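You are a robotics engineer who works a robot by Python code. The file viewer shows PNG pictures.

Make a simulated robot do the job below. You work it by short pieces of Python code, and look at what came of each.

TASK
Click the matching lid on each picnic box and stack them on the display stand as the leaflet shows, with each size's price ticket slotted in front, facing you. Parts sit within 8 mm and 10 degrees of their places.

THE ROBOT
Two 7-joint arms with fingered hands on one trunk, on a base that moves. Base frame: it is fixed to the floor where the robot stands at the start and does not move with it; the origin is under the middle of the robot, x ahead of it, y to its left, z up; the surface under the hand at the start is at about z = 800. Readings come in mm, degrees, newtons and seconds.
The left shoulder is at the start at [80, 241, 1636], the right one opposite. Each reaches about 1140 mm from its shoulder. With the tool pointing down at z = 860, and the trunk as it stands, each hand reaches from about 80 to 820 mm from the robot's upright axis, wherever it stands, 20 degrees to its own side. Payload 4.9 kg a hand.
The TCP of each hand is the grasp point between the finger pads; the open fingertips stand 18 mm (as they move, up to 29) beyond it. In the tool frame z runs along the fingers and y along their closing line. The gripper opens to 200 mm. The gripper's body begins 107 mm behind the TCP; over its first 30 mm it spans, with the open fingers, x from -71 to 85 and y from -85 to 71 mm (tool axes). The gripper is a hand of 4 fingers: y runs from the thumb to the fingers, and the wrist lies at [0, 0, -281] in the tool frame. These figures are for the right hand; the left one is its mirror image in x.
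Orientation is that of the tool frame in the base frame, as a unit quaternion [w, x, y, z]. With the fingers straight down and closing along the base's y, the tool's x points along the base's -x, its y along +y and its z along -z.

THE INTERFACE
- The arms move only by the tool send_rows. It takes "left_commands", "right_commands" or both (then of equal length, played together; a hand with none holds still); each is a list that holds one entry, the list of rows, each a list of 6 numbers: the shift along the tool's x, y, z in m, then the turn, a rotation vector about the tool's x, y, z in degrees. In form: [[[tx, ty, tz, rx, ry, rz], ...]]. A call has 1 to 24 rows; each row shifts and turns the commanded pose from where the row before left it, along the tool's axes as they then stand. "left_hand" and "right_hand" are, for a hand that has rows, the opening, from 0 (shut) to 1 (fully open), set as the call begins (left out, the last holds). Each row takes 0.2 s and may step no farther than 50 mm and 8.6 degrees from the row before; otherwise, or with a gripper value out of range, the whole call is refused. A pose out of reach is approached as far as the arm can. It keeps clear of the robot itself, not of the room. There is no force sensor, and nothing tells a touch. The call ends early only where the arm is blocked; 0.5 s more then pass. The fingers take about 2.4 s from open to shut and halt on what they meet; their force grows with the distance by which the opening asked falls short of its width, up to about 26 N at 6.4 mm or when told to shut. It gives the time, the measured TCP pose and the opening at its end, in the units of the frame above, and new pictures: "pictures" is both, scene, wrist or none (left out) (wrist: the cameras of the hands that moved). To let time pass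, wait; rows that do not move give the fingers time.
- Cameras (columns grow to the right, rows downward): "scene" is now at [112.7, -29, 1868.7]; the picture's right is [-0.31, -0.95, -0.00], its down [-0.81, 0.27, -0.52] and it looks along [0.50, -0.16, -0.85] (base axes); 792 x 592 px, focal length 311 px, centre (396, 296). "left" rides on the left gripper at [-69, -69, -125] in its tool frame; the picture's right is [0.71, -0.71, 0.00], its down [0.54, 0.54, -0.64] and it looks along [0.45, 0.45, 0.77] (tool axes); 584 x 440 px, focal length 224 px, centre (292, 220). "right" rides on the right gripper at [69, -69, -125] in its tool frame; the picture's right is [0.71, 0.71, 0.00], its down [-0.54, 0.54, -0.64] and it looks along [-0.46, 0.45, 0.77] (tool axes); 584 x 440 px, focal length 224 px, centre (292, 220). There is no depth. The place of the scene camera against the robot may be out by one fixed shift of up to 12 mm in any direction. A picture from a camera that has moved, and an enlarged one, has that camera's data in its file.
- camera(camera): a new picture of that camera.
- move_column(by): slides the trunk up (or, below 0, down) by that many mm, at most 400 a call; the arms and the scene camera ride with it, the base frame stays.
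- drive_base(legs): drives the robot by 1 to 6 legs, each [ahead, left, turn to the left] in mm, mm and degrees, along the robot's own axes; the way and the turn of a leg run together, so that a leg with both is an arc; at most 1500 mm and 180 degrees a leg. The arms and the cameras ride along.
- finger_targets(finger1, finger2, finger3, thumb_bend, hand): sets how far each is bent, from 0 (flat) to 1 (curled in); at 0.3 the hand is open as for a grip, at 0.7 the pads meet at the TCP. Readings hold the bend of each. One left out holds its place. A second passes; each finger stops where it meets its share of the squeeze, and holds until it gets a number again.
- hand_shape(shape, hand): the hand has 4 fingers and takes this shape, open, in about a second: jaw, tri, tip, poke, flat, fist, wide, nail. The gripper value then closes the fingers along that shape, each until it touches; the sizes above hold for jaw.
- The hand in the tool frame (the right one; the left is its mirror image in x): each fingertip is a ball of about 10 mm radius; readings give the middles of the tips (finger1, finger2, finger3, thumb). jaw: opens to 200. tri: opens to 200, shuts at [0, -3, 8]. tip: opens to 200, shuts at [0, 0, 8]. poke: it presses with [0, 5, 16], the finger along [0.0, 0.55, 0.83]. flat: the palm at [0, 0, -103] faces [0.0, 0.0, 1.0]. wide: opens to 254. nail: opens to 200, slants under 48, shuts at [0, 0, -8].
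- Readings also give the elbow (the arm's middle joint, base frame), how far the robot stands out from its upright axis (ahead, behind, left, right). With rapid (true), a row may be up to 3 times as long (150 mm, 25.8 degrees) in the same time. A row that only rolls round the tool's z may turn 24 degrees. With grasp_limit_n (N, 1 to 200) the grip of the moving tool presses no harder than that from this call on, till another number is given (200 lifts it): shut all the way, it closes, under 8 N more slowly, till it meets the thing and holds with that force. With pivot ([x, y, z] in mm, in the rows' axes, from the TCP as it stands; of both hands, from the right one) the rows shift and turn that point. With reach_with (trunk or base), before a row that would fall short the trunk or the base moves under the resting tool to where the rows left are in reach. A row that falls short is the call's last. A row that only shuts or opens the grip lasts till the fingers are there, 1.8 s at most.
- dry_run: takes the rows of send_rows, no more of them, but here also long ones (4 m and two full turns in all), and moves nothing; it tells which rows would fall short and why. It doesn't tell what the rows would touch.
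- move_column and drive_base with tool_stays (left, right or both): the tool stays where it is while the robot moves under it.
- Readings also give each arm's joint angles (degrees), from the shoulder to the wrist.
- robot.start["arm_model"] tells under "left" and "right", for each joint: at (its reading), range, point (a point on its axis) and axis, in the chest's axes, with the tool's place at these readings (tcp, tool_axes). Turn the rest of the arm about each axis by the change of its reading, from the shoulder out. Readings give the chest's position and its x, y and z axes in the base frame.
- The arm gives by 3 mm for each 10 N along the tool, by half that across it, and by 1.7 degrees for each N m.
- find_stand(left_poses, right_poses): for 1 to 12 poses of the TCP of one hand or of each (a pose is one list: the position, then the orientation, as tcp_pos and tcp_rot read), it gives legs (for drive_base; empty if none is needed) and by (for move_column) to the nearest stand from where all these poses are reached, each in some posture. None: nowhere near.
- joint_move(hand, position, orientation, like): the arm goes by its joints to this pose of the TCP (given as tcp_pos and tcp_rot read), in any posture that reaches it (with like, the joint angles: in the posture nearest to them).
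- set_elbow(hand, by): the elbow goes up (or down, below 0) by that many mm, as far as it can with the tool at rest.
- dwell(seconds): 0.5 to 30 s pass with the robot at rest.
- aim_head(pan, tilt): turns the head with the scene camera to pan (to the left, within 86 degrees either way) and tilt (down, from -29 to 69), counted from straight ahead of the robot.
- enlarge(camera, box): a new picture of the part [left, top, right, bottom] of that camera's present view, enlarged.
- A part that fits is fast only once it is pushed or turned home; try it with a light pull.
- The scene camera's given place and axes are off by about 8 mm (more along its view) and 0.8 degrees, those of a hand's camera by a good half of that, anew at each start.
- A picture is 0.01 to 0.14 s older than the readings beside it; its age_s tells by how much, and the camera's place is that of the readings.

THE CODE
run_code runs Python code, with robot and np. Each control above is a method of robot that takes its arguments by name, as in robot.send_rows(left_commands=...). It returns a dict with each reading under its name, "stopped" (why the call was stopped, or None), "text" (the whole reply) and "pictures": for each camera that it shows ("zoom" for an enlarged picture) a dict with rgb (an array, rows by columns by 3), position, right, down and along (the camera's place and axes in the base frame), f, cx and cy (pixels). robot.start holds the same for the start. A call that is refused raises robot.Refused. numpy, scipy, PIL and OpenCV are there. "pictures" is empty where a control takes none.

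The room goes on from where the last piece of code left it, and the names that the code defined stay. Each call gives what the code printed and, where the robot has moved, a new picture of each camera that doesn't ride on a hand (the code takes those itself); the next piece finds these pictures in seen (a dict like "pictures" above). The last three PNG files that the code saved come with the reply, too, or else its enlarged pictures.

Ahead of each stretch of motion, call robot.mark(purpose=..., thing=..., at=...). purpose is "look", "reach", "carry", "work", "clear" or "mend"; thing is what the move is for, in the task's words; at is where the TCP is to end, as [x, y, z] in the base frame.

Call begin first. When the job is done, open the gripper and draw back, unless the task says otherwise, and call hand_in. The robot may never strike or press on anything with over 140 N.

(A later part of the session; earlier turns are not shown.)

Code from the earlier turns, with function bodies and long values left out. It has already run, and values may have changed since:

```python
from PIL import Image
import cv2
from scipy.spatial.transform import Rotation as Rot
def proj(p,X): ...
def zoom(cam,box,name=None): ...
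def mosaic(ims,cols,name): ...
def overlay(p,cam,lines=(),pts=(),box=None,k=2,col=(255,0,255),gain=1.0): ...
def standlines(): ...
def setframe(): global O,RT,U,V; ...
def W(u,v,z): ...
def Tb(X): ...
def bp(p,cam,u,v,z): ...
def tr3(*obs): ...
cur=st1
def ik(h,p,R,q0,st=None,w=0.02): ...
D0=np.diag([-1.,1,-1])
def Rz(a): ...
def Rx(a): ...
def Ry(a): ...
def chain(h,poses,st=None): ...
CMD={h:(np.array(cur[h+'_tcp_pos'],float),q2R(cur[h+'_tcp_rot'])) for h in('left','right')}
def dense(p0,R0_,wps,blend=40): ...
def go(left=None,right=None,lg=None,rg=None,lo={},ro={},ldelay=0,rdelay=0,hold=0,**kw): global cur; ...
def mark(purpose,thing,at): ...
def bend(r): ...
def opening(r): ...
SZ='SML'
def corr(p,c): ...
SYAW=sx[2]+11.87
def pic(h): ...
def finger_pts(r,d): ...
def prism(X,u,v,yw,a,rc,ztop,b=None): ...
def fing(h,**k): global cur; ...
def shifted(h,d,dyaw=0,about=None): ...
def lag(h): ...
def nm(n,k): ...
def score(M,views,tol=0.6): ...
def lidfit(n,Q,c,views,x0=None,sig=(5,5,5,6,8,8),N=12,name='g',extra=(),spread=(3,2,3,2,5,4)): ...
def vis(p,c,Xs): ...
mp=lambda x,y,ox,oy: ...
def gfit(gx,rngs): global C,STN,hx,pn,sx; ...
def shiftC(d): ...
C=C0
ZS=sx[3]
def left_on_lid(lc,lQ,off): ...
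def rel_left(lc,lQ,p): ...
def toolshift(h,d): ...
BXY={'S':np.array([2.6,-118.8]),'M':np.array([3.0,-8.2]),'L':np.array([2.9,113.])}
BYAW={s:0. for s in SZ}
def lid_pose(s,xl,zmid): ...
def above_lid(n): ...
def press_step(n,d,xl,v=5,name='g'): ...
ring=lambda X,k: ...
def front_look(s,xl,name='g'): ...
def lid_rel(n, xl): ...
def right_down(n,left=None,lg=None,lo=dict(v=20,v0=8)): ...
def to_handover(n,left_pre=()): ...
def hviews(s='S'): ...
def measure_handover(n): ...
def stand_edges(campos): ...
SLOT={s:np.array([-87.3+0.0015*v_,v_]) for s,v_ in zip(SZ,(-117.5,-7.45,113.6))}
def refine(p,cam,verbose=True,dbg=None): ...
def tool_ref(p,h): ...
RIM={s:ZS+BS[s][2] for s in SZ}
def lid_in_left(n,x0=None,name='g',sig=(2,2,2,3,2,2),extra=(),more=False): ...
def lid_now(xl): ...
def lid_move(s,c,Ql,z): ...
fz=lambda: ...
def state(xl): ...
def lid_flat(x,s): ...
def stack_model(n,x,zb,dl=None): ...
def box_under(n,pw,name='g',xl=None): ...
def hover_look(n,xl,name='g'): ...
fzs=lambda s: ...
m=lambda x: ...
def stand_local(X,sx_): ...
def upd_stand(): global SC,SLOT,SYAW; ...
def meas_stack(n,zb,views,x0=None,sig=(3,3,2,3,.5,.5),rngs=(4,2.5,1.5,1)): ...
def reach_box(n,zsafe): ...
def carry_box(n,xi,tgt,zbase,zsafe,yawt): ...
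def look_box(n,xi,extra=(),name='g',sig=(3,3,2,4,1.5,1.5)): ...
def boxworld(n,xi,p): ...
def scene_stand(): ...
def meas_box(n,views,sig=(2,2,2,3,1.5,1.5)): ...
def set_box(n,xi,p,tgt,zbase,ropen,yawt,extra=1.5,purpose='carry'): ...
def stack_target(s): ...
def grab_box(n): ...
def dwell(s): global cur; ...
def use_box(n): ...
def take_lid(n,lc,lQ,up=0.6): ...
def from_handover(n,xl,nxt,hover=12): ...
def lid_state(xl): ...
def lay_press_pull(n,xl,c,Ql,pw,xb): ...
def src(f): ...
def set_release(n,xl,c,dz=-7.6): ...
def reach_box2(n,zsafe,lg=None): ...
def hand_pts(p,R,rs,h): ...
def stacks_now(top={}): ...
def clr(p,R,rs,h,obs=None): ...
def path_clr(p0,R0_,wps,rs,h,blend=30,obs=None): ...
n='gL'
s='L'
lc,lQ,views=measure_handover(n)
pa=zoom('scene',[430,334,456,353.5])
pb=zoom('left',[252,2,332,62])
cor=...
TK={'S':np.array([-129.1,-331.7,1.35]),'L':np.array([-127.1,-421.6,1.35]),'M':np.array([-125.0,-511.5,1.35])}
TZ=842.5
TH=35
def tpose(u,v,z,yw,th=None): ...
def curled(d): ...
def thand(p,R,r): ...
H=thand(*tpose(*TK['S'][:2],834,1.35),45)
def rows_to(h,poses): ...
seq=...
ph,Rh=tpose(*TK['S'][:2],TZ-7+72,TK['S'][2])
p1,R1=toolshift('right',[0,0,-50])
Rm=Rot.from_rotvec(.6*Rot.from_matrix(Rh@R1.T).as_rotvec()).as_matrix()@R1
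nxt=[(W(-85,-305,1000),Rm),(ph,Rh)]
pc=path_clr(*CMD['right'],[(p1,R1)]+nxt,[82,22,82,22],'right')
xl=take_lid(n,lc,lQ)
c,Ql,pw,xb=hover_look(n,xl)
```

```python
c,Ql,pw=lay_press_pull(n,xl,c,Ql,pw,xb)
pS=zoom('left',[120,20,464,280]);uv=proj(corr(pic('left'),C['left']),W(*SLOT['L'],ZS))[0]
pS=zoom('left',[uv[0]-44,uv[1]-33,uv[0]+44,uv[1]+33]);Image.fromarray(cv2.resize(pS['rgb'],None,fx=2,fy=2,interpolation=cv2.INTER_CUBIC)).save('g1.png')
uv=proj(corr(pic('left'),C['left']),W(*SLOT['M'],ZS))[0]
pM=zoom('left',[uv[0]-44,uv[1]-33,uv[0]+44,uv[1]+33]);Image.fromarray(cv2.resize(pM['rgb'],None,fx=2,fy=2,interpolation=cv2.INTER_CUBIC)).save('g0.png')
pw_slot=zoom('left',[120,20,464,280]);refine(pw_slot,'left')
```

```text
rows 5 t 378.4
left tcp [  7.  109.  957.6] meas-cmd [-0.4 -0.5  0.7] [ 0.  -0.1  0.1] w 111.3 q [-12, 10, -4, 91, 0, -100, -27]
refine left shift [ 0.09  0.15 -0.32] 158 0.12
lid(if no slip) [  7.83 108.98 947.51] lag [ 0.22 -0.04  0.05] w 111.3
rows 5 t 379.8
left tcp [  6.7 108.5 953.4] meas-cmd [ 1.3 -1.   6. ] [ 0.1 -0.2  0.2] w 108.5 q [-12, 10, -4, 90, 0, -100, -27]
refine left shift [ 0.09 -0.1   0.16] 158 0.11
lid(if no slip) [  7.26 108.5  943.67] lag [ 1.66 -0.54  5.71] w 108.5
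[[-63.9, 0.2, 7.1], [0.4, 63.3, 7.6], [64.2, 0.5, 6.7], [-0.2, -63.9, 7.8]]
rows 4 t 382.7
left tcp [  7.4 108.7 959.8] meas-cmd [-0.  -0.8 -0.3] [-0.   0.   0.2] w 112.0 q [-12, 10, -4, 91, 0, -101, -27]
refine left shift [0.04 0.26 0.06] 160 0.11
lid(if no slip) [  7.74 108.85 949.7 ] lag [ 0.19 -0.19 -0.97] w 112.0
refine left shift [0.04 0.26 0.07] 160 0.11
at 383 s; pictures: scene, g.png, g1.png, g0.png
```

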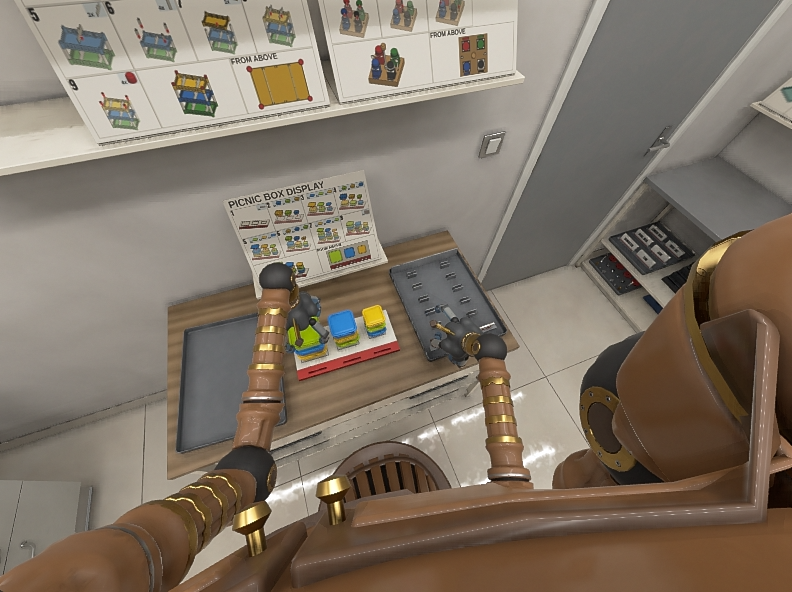

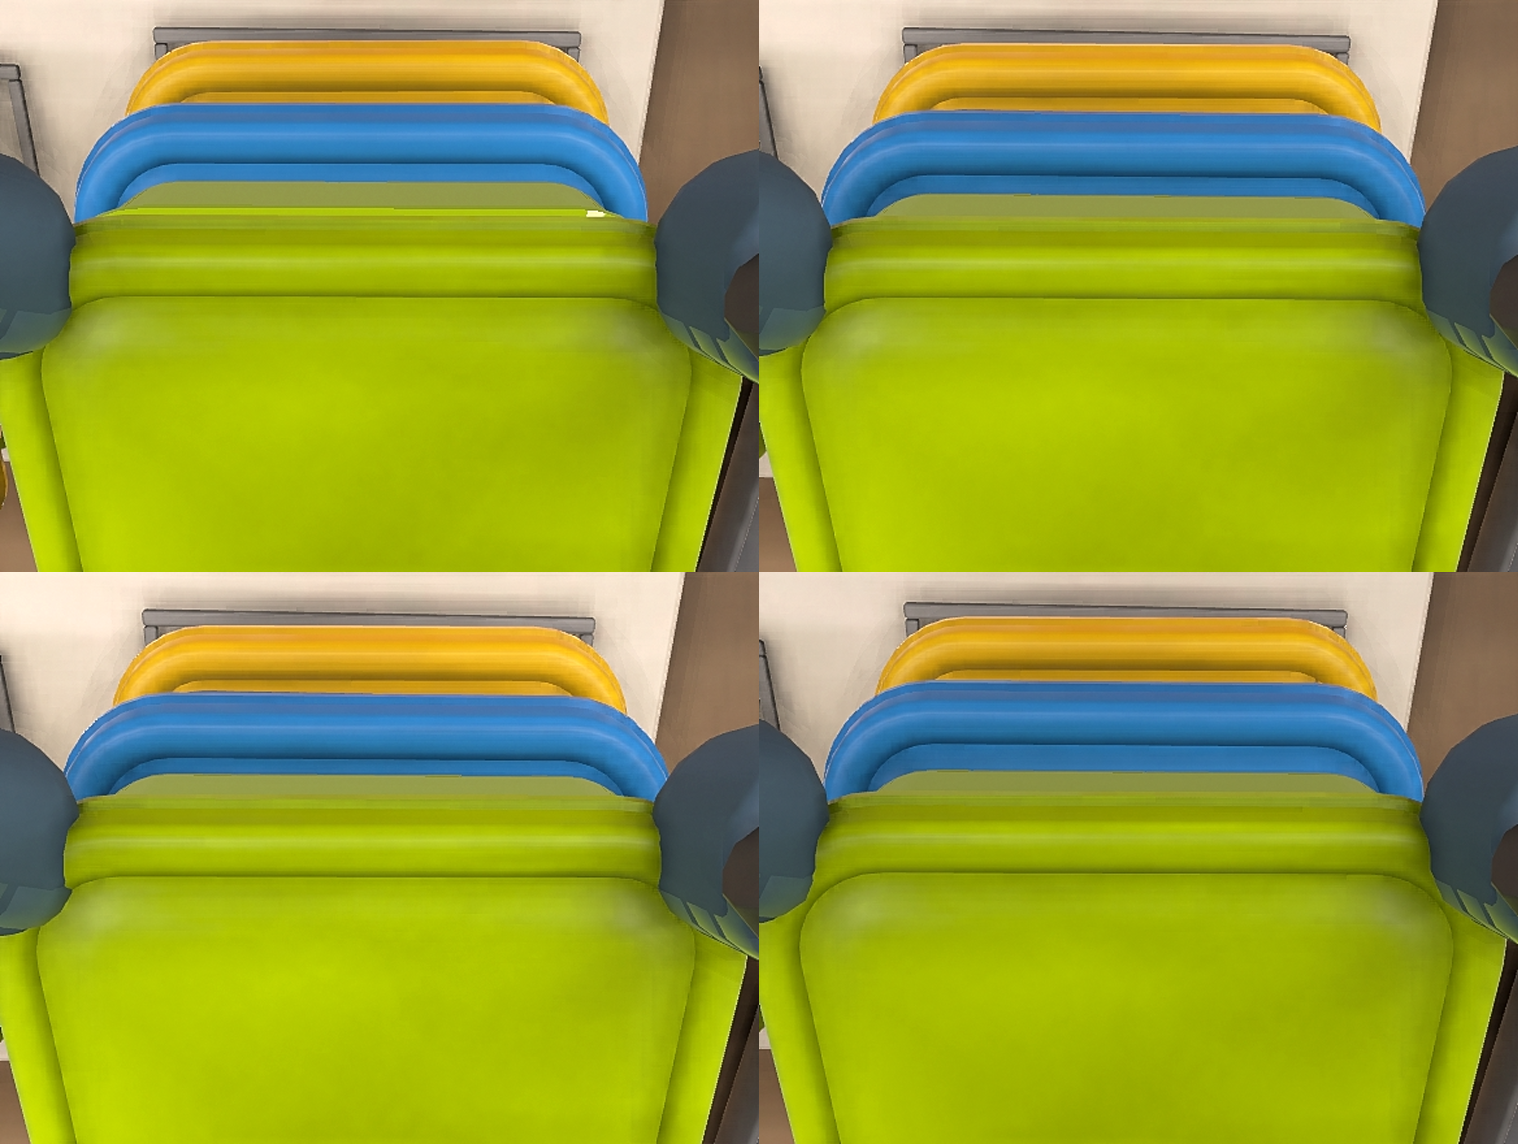

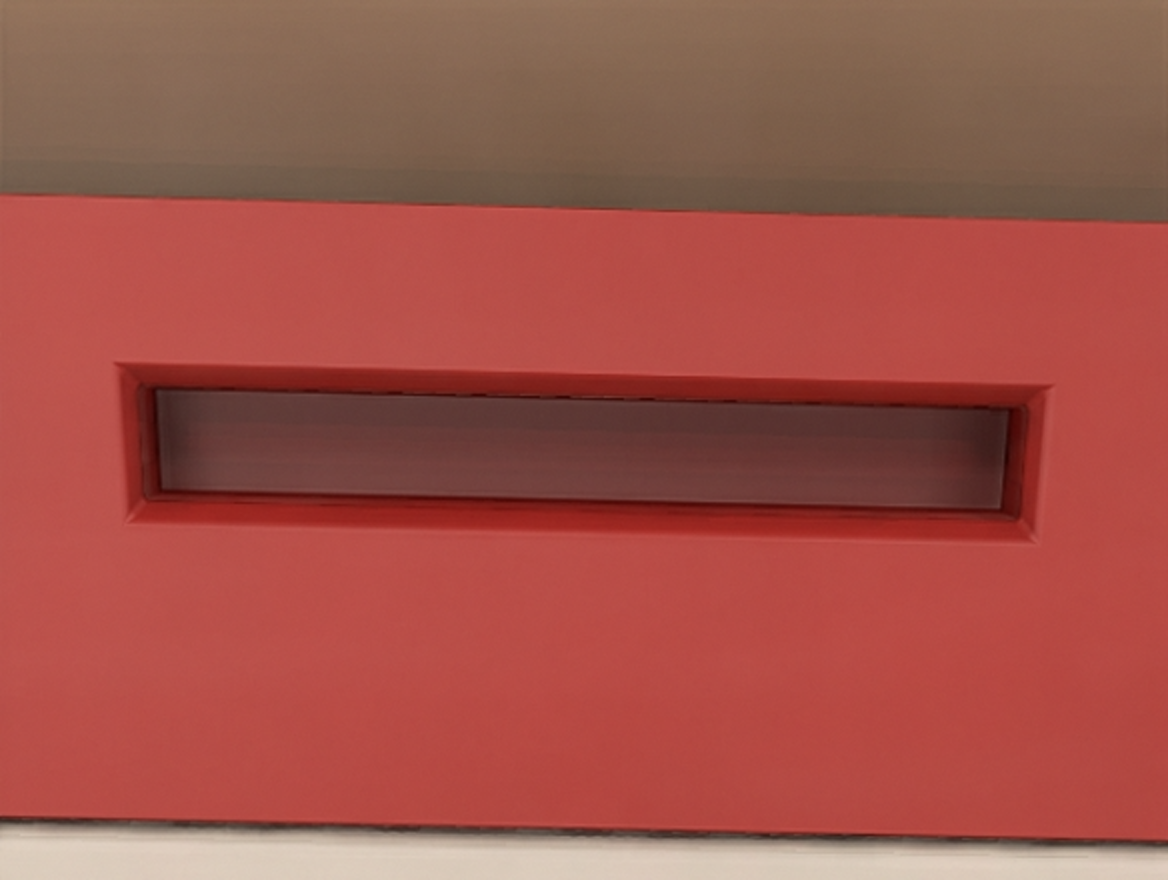

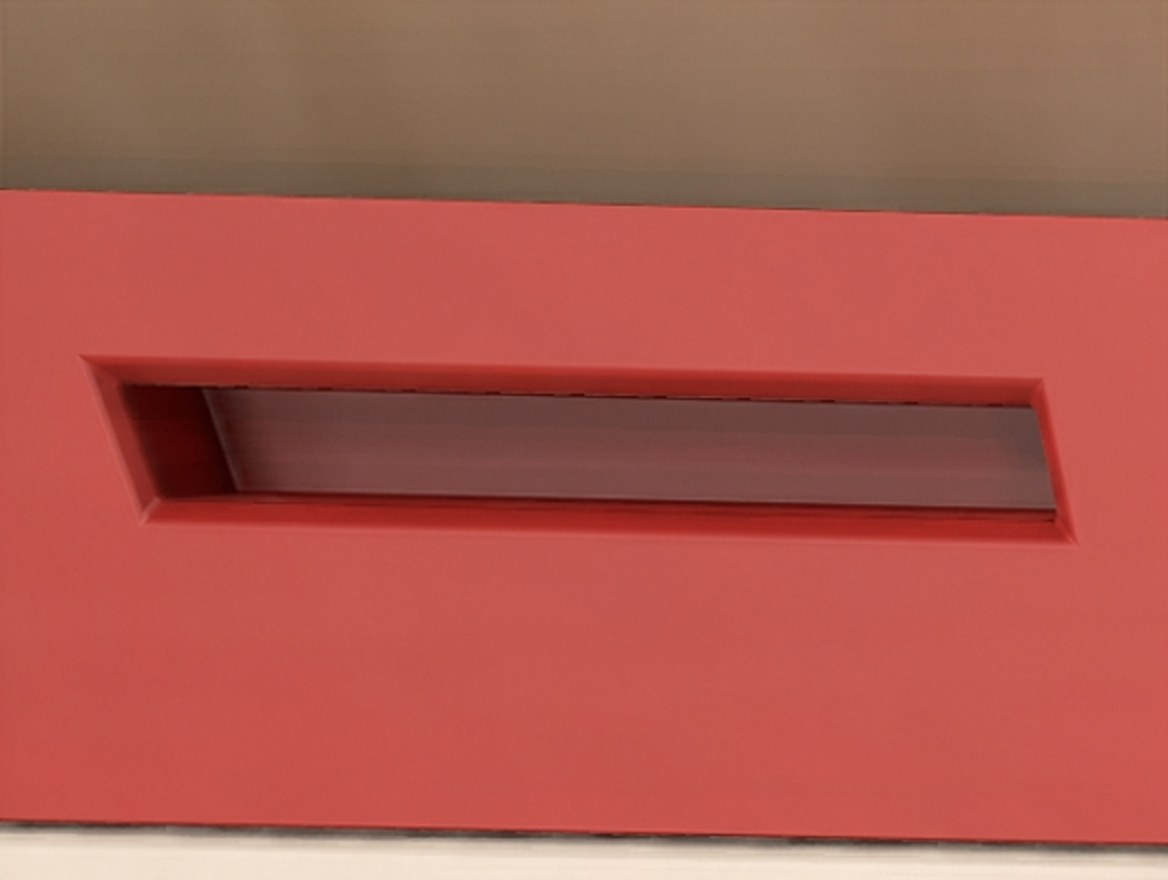

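```python
for nm_,pp,pts,z in(('L mouth',pS,[(115,363),(1056,385),(1036,541),(126,522)],ZS),('L inner',pS,[(137,384),(1027,403),(1021,520),(143,501)],ZS-1.5),('M mouth',pM,[(79,354),(1044,378),(1076,544),(142,522)],ZS)):
    P=np.array([bp(pp,'left',a/2,b/2,z) for a,b in pts]);print(nm_,P.mean(0).round(2),'len',np.linalg.norm(P[1]-P[0]).round(2),np.linalg.norm(P[2]-P[3]).round(2),'wid',np.linalg.norm(P[3]-P[0]).round(2),np.linalg.norm(P[2]-P[1]).round(2),'yaw',np.degrees(np.arctan2(P[1,0]-P[0,0],-(P[1,1]-P[0,1]))).round(2))
print(SLOT)
for z in(810,808,806,804,802): print(z,bp(pM,'left',236/2,491/2,z).round(1),bp(pS,'left',161/2,492/2,z).round(1),bp(pS,'left',1002/2,510/2,z).round(1))
print(bp(pM,'left',160/2,498/2,ZS-1.5))
set_release(n,xl,c,dz=-5.8)
```

```text
L mouth [-81.14 110.64 818.21] len 64.71 64.26 wid 8.68 8.62 yaw 178.97
L inner [-81.16 110.56 816.71] len 61.75 62.13 wid 6.43 6.49 yaw 179.05
M mouth [-83.46 -10.56 818.21] len 64.56 64.29 wid 8.98 8.98 yaw 178.91
{'S': array([ -85.79, -120.37]), 'M': array([-83.82, -10.34]), 'L': array([-81.66, 110.69])}
810 [-81.1 -40.  810. ] [-78.7  80.1 810. ] [-77.7 141.  810. ]
808 [-81.  -41.1 808. ] [-78.7  79.9 808. ] [-77.6 141.2 808. ]
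806 [-80.9 -42.2 806. ] [-78.6  79.7 806. ] [-77.5 141.5 806. ]
804 [-80.9 -43.3 804. ] [-78.5  79.4 804. ] [-77.5 141.7 804. ]
802 [-80.8 -44.4 802. ] [-78.4  79.2 802. ] [-77.4 141.9 802. ]
[-80.86 -41.78 816.71]
recentre [0.12 0.02]
rows 3 t 383.6
left tcp [  6.7 109.5 953.9] meas-cmd [-0.8 -0.  -0.4] [-0.   0.   0.2] w 112.1 q [-12, 10, -4, 90, 0, -100, -27]
refine left shift [-0.47  1.55 -0.49] 156 0.2
lid(if no slip) [  8.06 108.8  945.5 ] lag [ 0.38 -0.25  0.63] w 112.1
rows 1 t 385.0
left tcp [  7.2 107.3 953.6] meas-cmd [-0.3 -2.2 -0.7] [-0.   0.   0.2] w 134.3 q [-12, 10, -4, 90, 0, -100, -27]
refine left shift [-0.01  0.38 -0.48] 139 0.16
refine scene shift [ 0.56 -0.1  -1.04] 342 0.17
gL lid [  8.14 109.29 947.38  -0.56  -0.1   -0.43] (169, 0.16) off frame [-0.55  0.24] over rim 0.12
[[-76.1, 0.6, 8.0], [0.2, 76.8, 7.6], [76.9, 0.6, 7.8], [0.6, -76.4, 7.7]]
at 385 s; pictures: scene, g1.png
```

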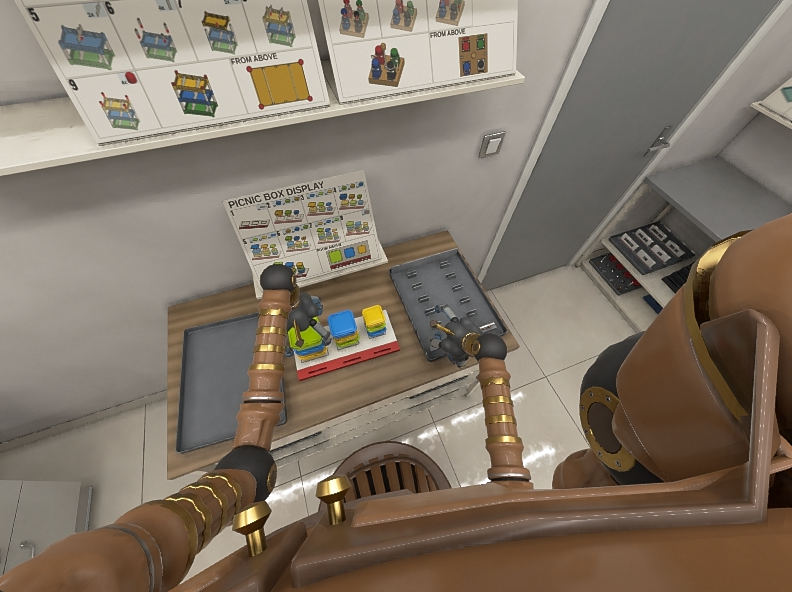

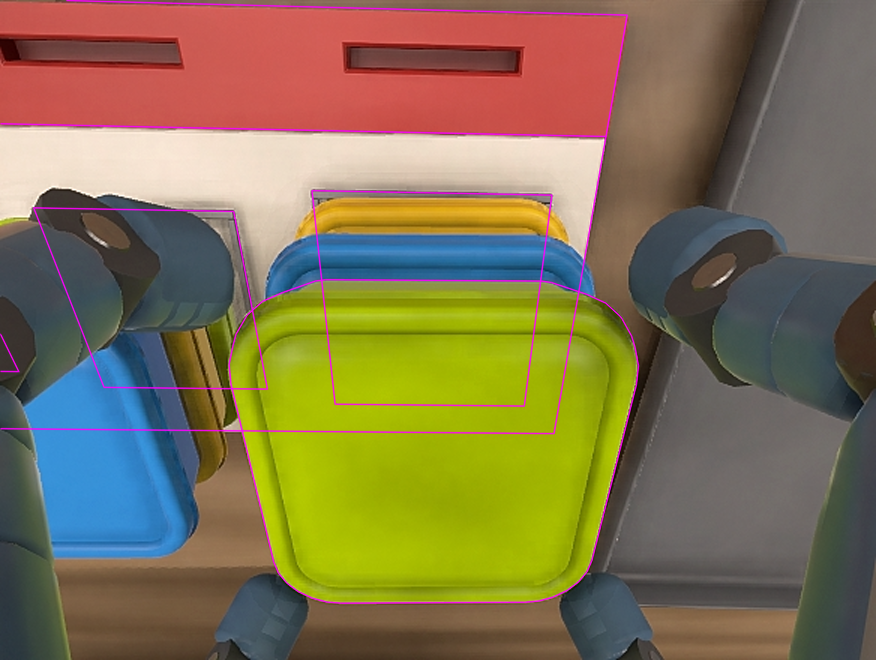

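```python
SLOT={'S':np.array([-85.4,-120.5]),'M':np.array([-83.45,-10.5]),'L':np.array([-81.15,110.6])};ZF=806.5
Rp=RT@Rx(-45)@Rz(-135)@D0
park=[shifted('left',[0,0,48]),(W(-5,220,1010),RT@Rx(-20)@Rz(-135)@D0),(W(-15,295,965),Rp)]
print(robot.dry_run(left_commands=rows_to('left',park))['text'])
pc=path_clr(*park[0],park[1:],[77]*4,'left');print(pc);assert min(pc.values())>15
mark('clear',nm('gL','lid'),park[-1][0])
go(left=park,right=[tpose(*TK['S'][:2],TZ-7+50,TK['S'][2])],rg=opening(43),rdelay=5,lo=dict(v0=8,acc=12,v1=8,blend=25),ro=dict(v=8,v0=5,v1=5))
mark('reach','small price ticket',tpose(*TK['S'][:2],TZ-7,TK['S'][2])[0])
fing('right',finger1=1,finger3=1)
pr=pic('right');Image.fromarray(cv2.resize(pr['rgb'],None,fx=2,fy=2,interpolation=cv2.INTER_CUBIC)).save('g.png')
pL=pic('left');Image.fromarray(overlay(pL,'left',standlines(),k=2)).save('g0.png')
```

```text
every row is in reach
left fingertips at the last pose, as now bent (base frame): [[777.0, 7.0, 996.0], [883.0, -15.0, 996.0], [898.0, 61.0, 919.0], [791.0, 82.0, 920.0]]
{'S': 147.2, 'M': 49.6, 'L': 29.0}
rows 11 t 388.2
left tcp [-16.7 294.6 963.1] meas-cmd [-1.7 -0.4 -1.9] [0.1 0.2 0.4] w 134.4 q [13, 11, 17, 80, 38, -109, -65]
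right tcp [-134.5 -331.8  891.4] meas-cmd [-0.8  0.  -0.7] [0.  0.4 0.3] w 66.5 q [12, -26, 8, 108, 20, -52, 60]
right bend [0.76, 0.57, 0.76, 0.57] tips [[6.3, 0.4, -10.4], [0.4, 42.9, 7.9], [-7.0, -0.5, -9.7], [-0.2, -42.9, 8.7]] w 31.4 None
at 390 s; pictures: scene, g.png, g0.png
```

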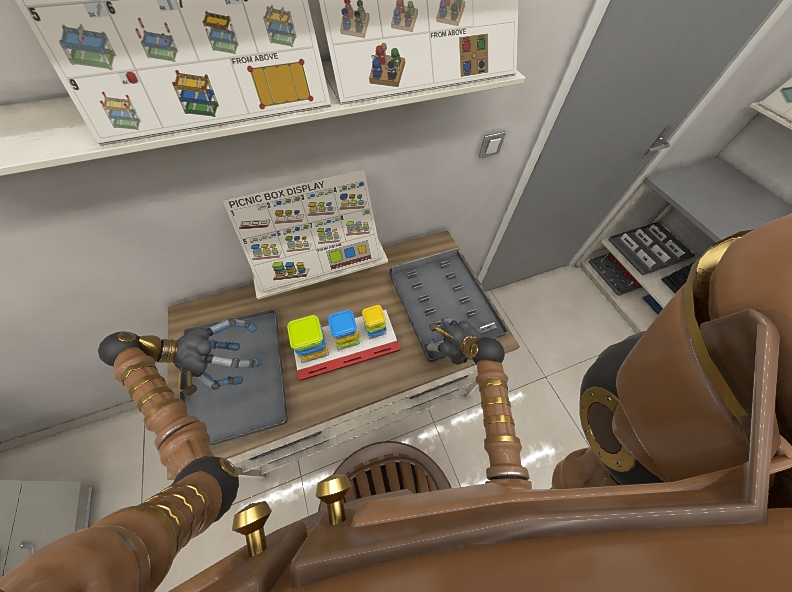

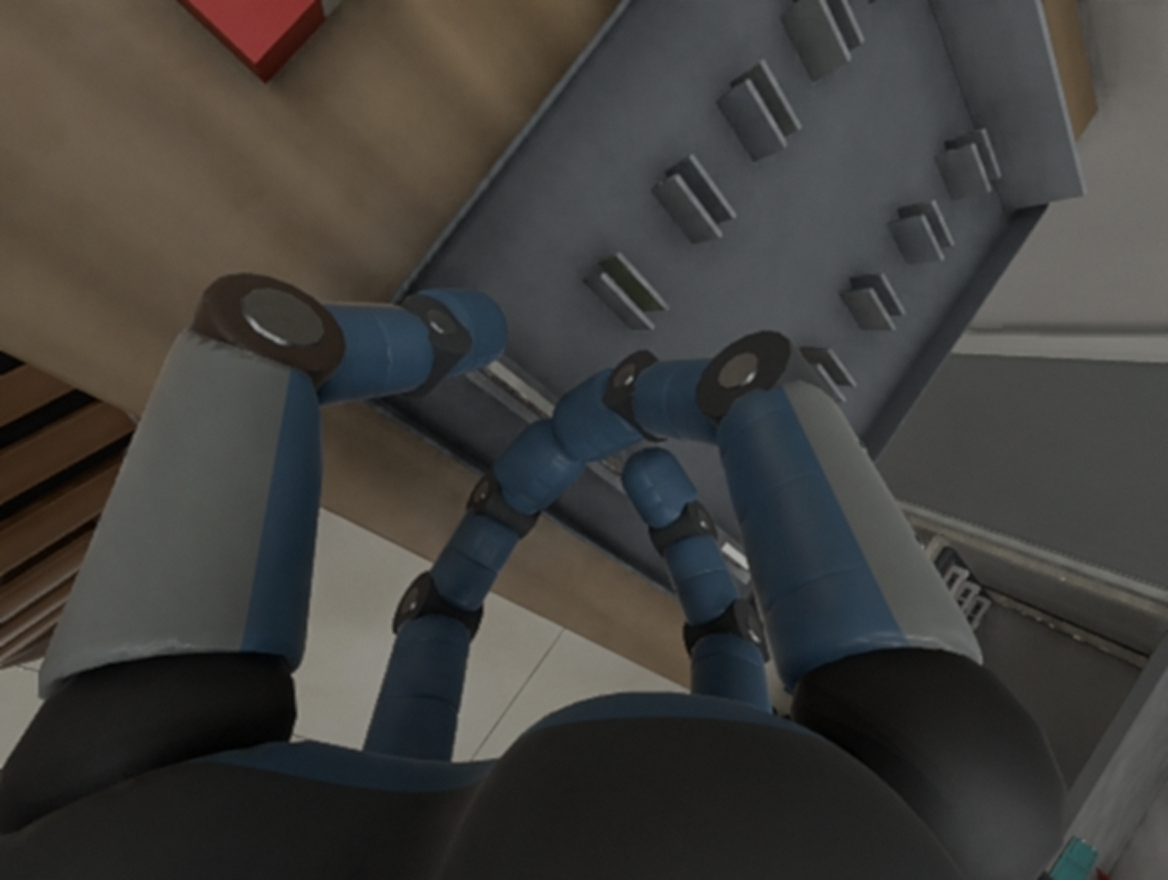

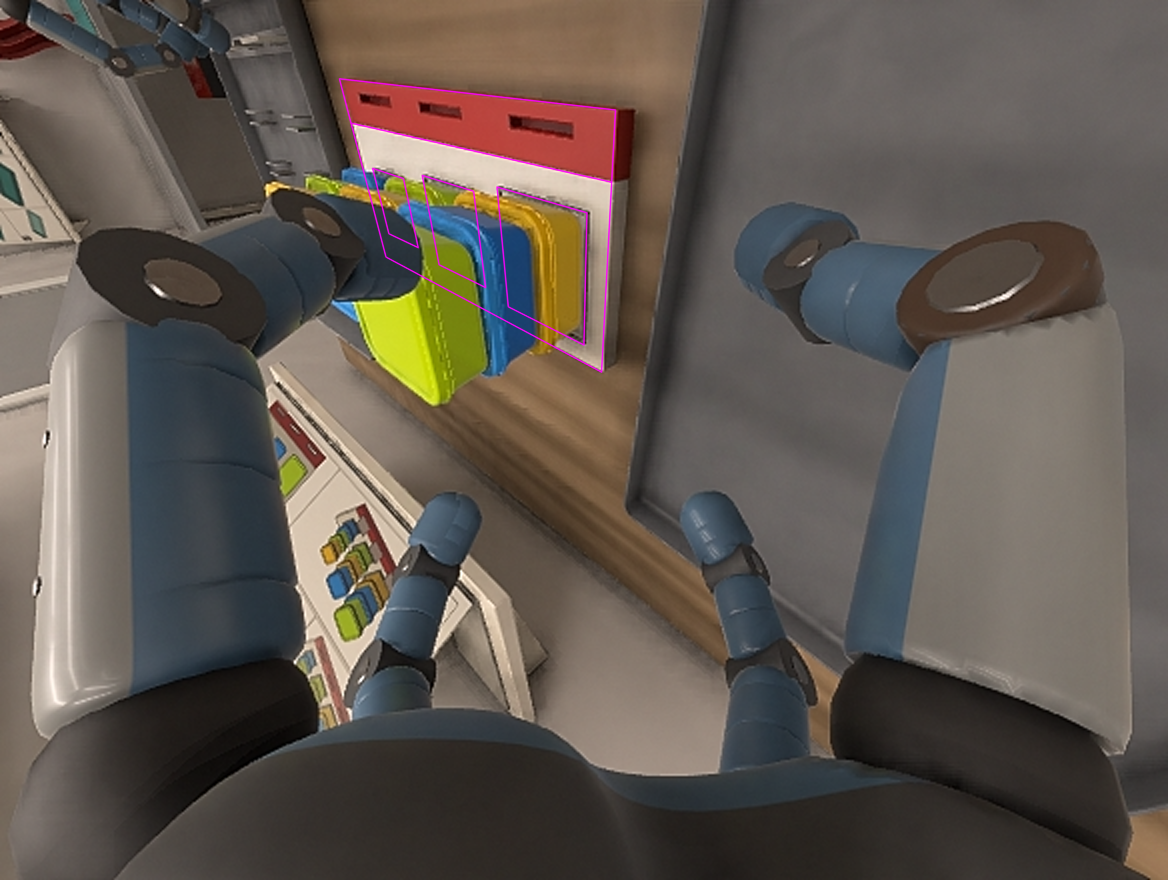

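```python
TH_=38.
def tk_corners(c,Rt,h=None):
    h=h or TH_;return np.array([[a*2.5,b*30,-z] for z in(0,h) for a,b in((-1,-1),(1,-1),(1,1),(-1,1))])@Rt.T+c
def tk_lines(c,Rt,h=None):
    P=tk_corners(c,Rt,h);return [P[[0,1,2,3,0]],P[[4,5,6,7,4]]]+[P[[i,i+4]] for i in range(4)]
def tk_world(k): return W(*TK[k][:2],TZ),RT@Rz(TK[k][2])
def tips(h):
    t,R=tool_ref(pic(h),h);return np.array(cur[h+'_fingertips'])@R.T+t
def wz(h,X,half):
    uv=proj(corr(pic(h),C[h]),X)[0];uv=np.clip(uv,[half*4/3,half],[584-half*4/3,440-half]);return zoom(h,[uv[0]-half*4/3,uv[1]-half,uv[0]+half*4/3,uv[1]+half])
pr=wz('right',W(-129,-335,838),45);pL=wz('left',W(-129,-335,860),28)
L=sum([tk_lines(*tk_world(k),h=29.5) for k in TK],[])
Image.fromarray(overlay(pr,'right',L,k=2,gain=1.8)).save('g.png')
Image.fromarray(overlay(pL,'left',L,pts=tips('right'),k=2,gain=1.3)).save('g0.png')
print([Tb(x).round(1) for x in tips('right')])
```

```text
[array([-134.6, -331.4,  903.6]), array([-128. , -373.7,  885.1]), array([-145.2, -330.8,  895.5]), array([-130.3, -288. ,  884.3])]
at 390 s; pictures: g.png, g0.png
```

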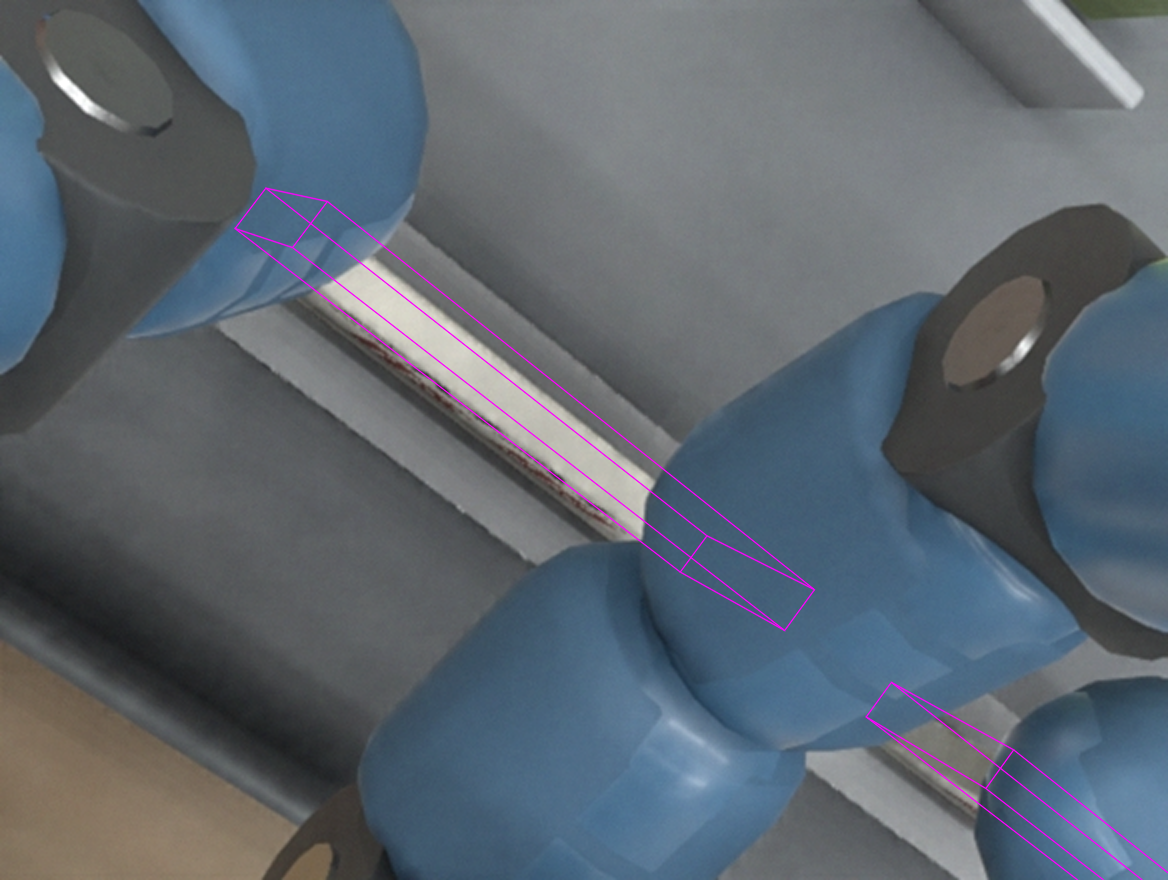

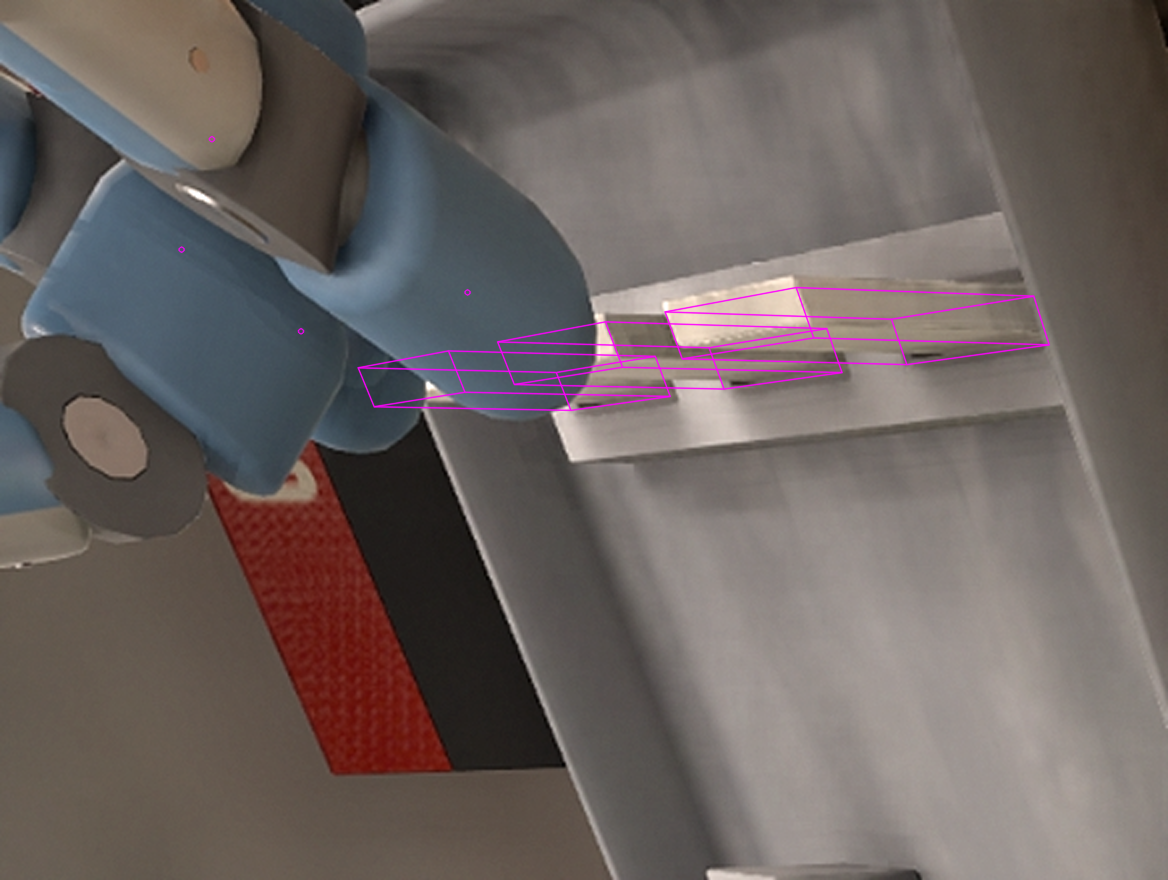

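```python
for k in TK: TK[k][0]-=1.2
TN={'S':'small price ticket','M':'medium price ticket','L':'large price ticket'}
def tk_down(k,du=0.5,dv=-0.3):
    P=tpose(TK[k][0]+du,TK[k][1]+dv,TZ-7,TK[k][2]);mark('reach',TN[k],P[0])
    go(right=[P],ro=dict(v=14,v0=10,v1=4,acc=4));l=lag('right');print('lag',l,cur['right_fingertips']);return l
def tk_views(L,X,name='g'):
    pr=wz('right',X,45);pL=wz('left',X,28)
    mosaic([overlay(pr,'right',L,k=1.6,gain=1.8),overlay(pL,'left',L,pts=tips('right'),k=1.6,gain=1.3)],2,name);return pr,pL
k='S';l=tk_down(k)
pr,pL=tk_views(sum([tk_lines(*tk_world(j),h=29.5) for j in TK],[]),W(*TK[k][:2],835))
print([Tb(x).round(1) for x in tips('right')])
assert l[2]<2.5
fing('right',finger2=bend(35.5),thumb=bend(35.5))
pr,pL=tk_views(sum([tk_lines(*tk_world(j),h=29.5) for j in TK],[]),W(*TK[k][:2],835),'g0')
print([Tb(x).round(1) for x in tips('right')])
```

```text
rows 6 t 391.5
right tcp [-135.6 -331.5  843.4] meas-cmd [-1.3  0.6  1.3] [0.  0.4 0.3] w 31.5 q [12, -24, 8, 100, 22, -46, 57]
lag [-0.02  1.29  1.61] [[7.8, 0.2, -10.8], [0.4, 42.9, 7.9], [-7.1, 0.5, -10.4], [-0.2, -42.9, 8.7]]
[array([-134.1, -331. ,  857. ]), array([-128.4, -373.6,  837.4]), array([-146.1, -331.6,  848.2]), array([-130.8, -287.8,  836.4])]
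right bend [0.76, 0.58, 0.76, 0.59] tips [[7.8, 0.2, -10.8], [0.3, 37.8, 8.8], [-7.1, 0.5, -10.4], [0.3, -35.9, 7.2]] w 25.8 None
[array([-133.7, -331.6,  856.4]), array([-127.8, -369. ,  836. ]), array([-145.8, -332.2,  847.7]), array([-130.8, -295.4,  837.4])]
at 393 s; pictures: scene, g.png, g0.png
```

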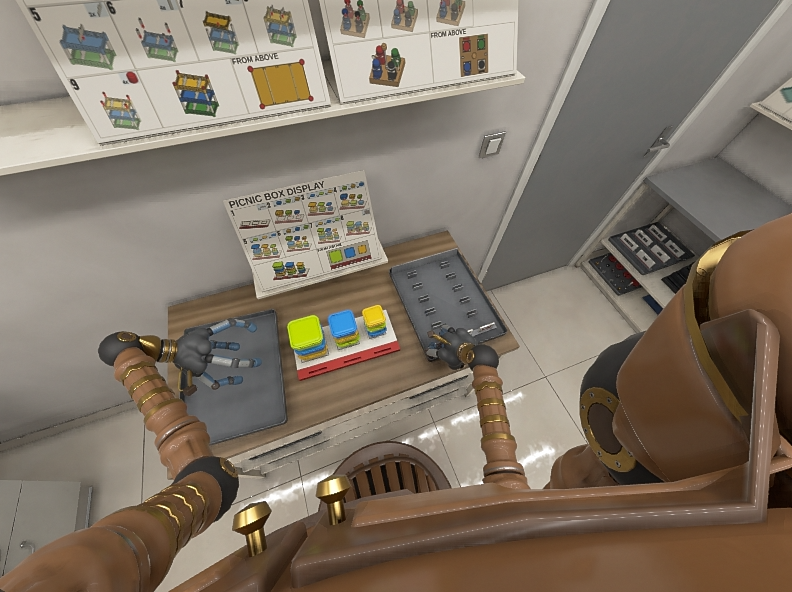

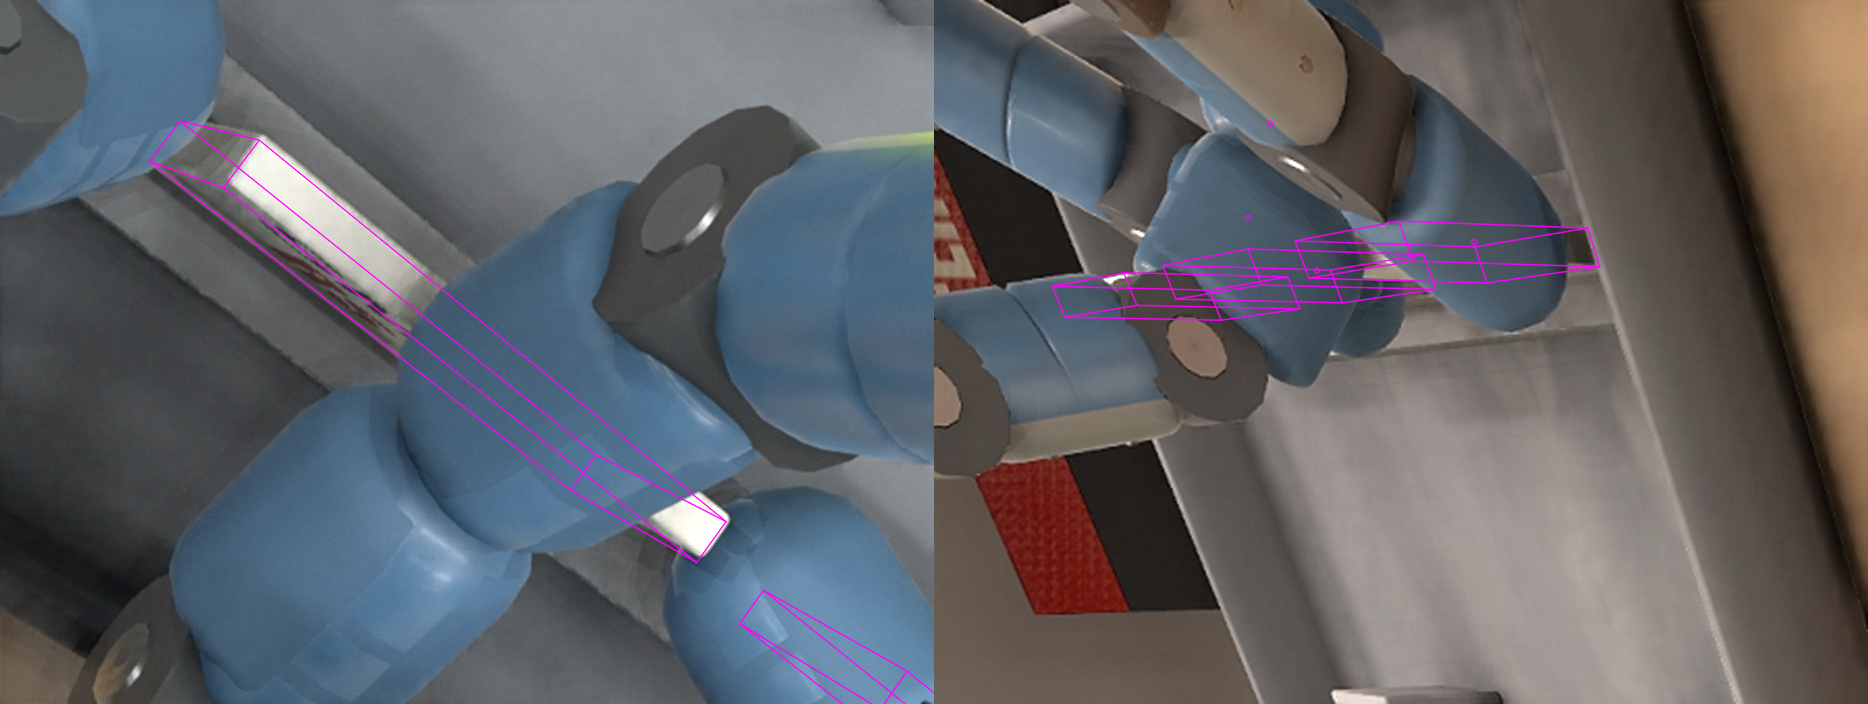

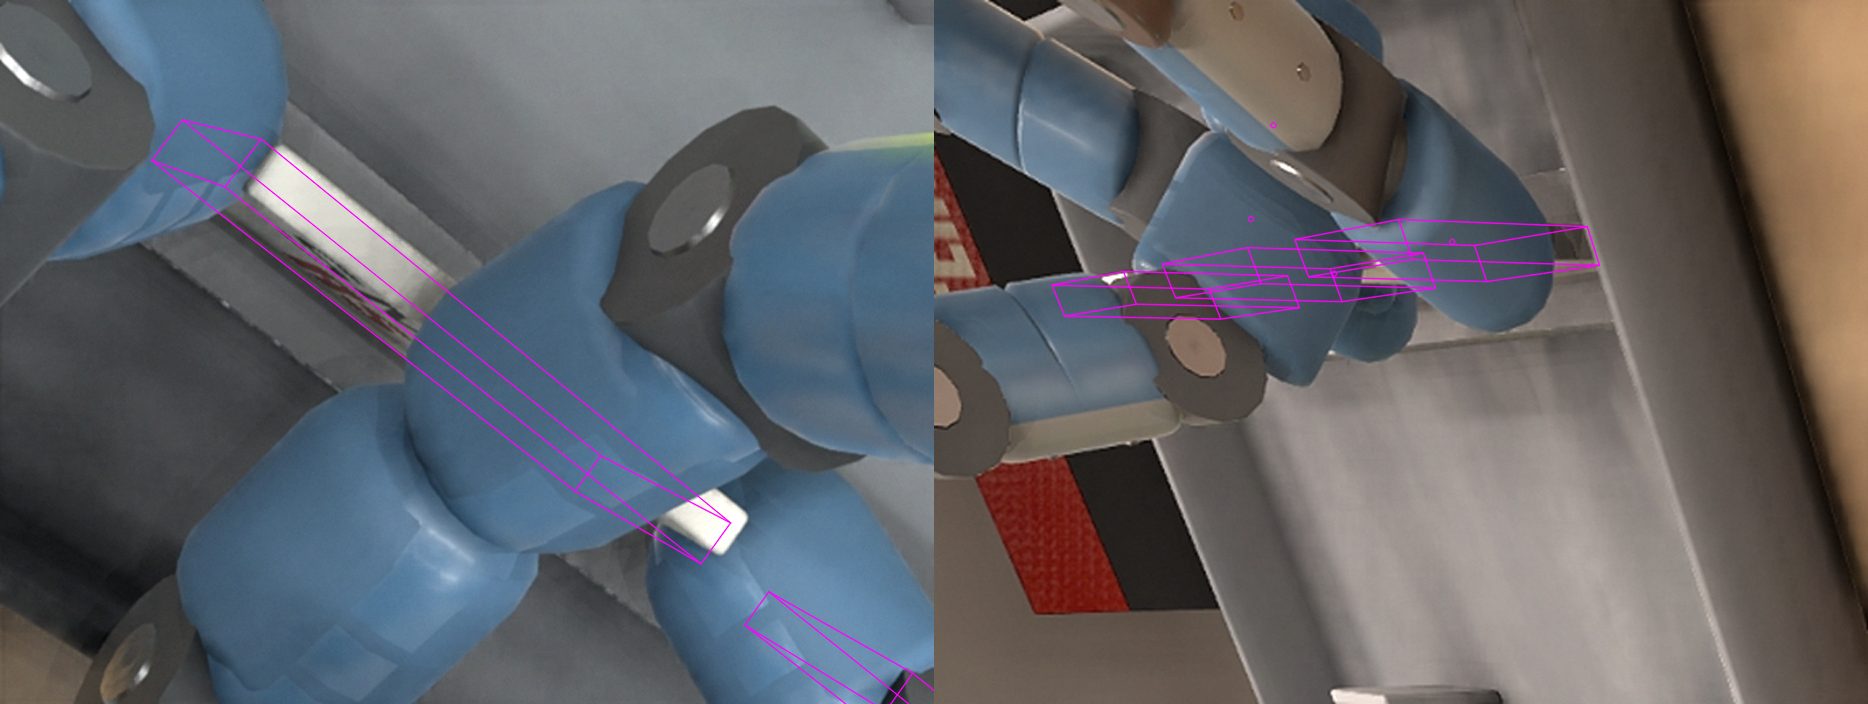

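```python
def tk_carry(k,zh=859.):
    p0,R0_=CMD['right'];P=tpose(*SLOT[k],zh,SYAW);t0=Tb(p0+8*R0_[:,2]);mark('carry',TN[k],tpose(*SLOT[k],839,SYAW)[0])
    w=[(p0+[0,0,22],R0_),(p0+[0,0,58],R0_),tpose(SLOT[k][0]-22,min(t0[1]+140,SLOT[k][1]-40),897,0),tpose(SLOT[k][0]-2,SLOT[k][1]-4,888,SYAW),P]
    at,T=dense(p0,R0_,w,22);ob=stacks_now()
    print('clearance',min(float(prism(np.vstack(list(thand(*at(t),38).values())),*o).min()-12) for t in np.linspace(0,T,40) for o in ob.values()))
    go(right=w,ro=dict(v=40,v0=5,acc=7,v1=6,blend=22));print(cur['right_fingertips'])
def slot_lines(k):
    Q=RT@Rz(SYAW);c=W(*SLOT[k],ZS);return [np.array([[a*4.4,b*32.2,0] for a,b in((-1,-1),(1,-1),(1,1),(-1,1),(-1,-1))])@Q.T+c]
tk_carry(k)
pLw=zoom('left',[150,10,350,160]);refine(pLw,'left');prw=pic('right');refine(prw,'right')
tp=tips('right');pc_=(tp[1]+tp[3])/2;print(Tb(pc_))
L=tk_lines(pc_+[0,0,6.5],RT@Rz(SYAW))+slot_lines(k)
pr,pL=tk_views(L,W(*SLOT[k],835))
Image.fromarray(overlay(prw,'right',standlines(),k=2,gain=1.5)).save('g0.png')
```

```text
clearance 28.95571654001717
STOPPED stopped in row 12 (right hand): the arm was blocked (arm near the robot's body); the commanded pose is now the measured one
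time_s: 395.3
left_tcp_pos: [837.2, 40.3, 963.3]
left_tcp_rot: [0.336, 0.885, 0.267, -0.182]
left_grip_width: 134.4
left_shape: jaw
left_bend: [0.43, 0.43, 0.43, 0.43]
left_fingertips: [[-77.0, 0.2, 8.6], [0.2, 76.8, 7.6], [76.9, 0.6, 7.8], [0.6, -76.4, 7.7]]
left_joint angles: [12.9, 11.0, 17.0, 79.5, 38.3, -109.2, -65.2]
left_elbow: [479.1, 121.1, 1204.3]
right_tcp_pos: [669.4, -364.9, 895.5]
right_tcp_rot: [0.033, 0.948, -0.106, 0.297]
right_grip_width: 27.3
right_shape: fingers
right_bend: [0.76, 0.58, 0.76, 0.6]
right_fingertips: [[7.8, 0.2, -10.8], [1.4, 37.8, 9.1], [-7.1, 0.5, -10.4], [-0.3, -36.7, 9.2]]
right_joint angles: [11.0, -24.8, -17.8, 107.3, -11.5, -48.8, 97.1]
right_elbow: [111.5, -280.4, 1210.2]
right joints allow a turn about the tool's z of: [0.0, -340.0]
trunk travel left (down, up): [-654.0, 186.0]
robot x, y, heading: [216.7, -103.4, -13.4]
stands out: [653.0, 300.0, 549.0, 332.0]
chest position: [222.3, -103.6, 1635.3]
chest axes: [[0.9722, -0.2342, -0.0019], [0.2342, 0.9722, -0.0005], [0.0019, 0.0001, 1.0]]
head pan, tilt: [-18.1, 58.3]
stopped in row 12 (right hand): the arm was blocked (arm near the robot's body); the commanded pose is now the measured one
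right tcp [ -98.1 -136.3  895.5] meas-cmd [ -8.1 -15.9  29.9] [0.  0.2 0.2] w 27.3 q [11, -25, -18, 107, -12, -49, 97]
Traceback (most recent call last):
  File "code126", line 9, in <module>
    tk_carry(k)
    ~~~~~~~~^^^
  File "code126", line 6, in tk_carry
    go(right=w,ro=dict(v=40,v0=5,acc=7,v1=6,blend=22));print(cur['right_fingertips'])
    ~~^^^^^^^^^^^^^^^^^^^^^^^^^^^^^^^^^^^^^^^^^^^^^^^^
  File "code17", line 51, in go
    print('STOPPED',cur['stopped']);print(cur['text']);report(plan);raise RuntimeError('stopped')
                                                                    ^^^^^^^^^^^^^^^^^^^^^^^^^^^^^
RuntimeError: stopped
at 395 s; pictures: scene
```

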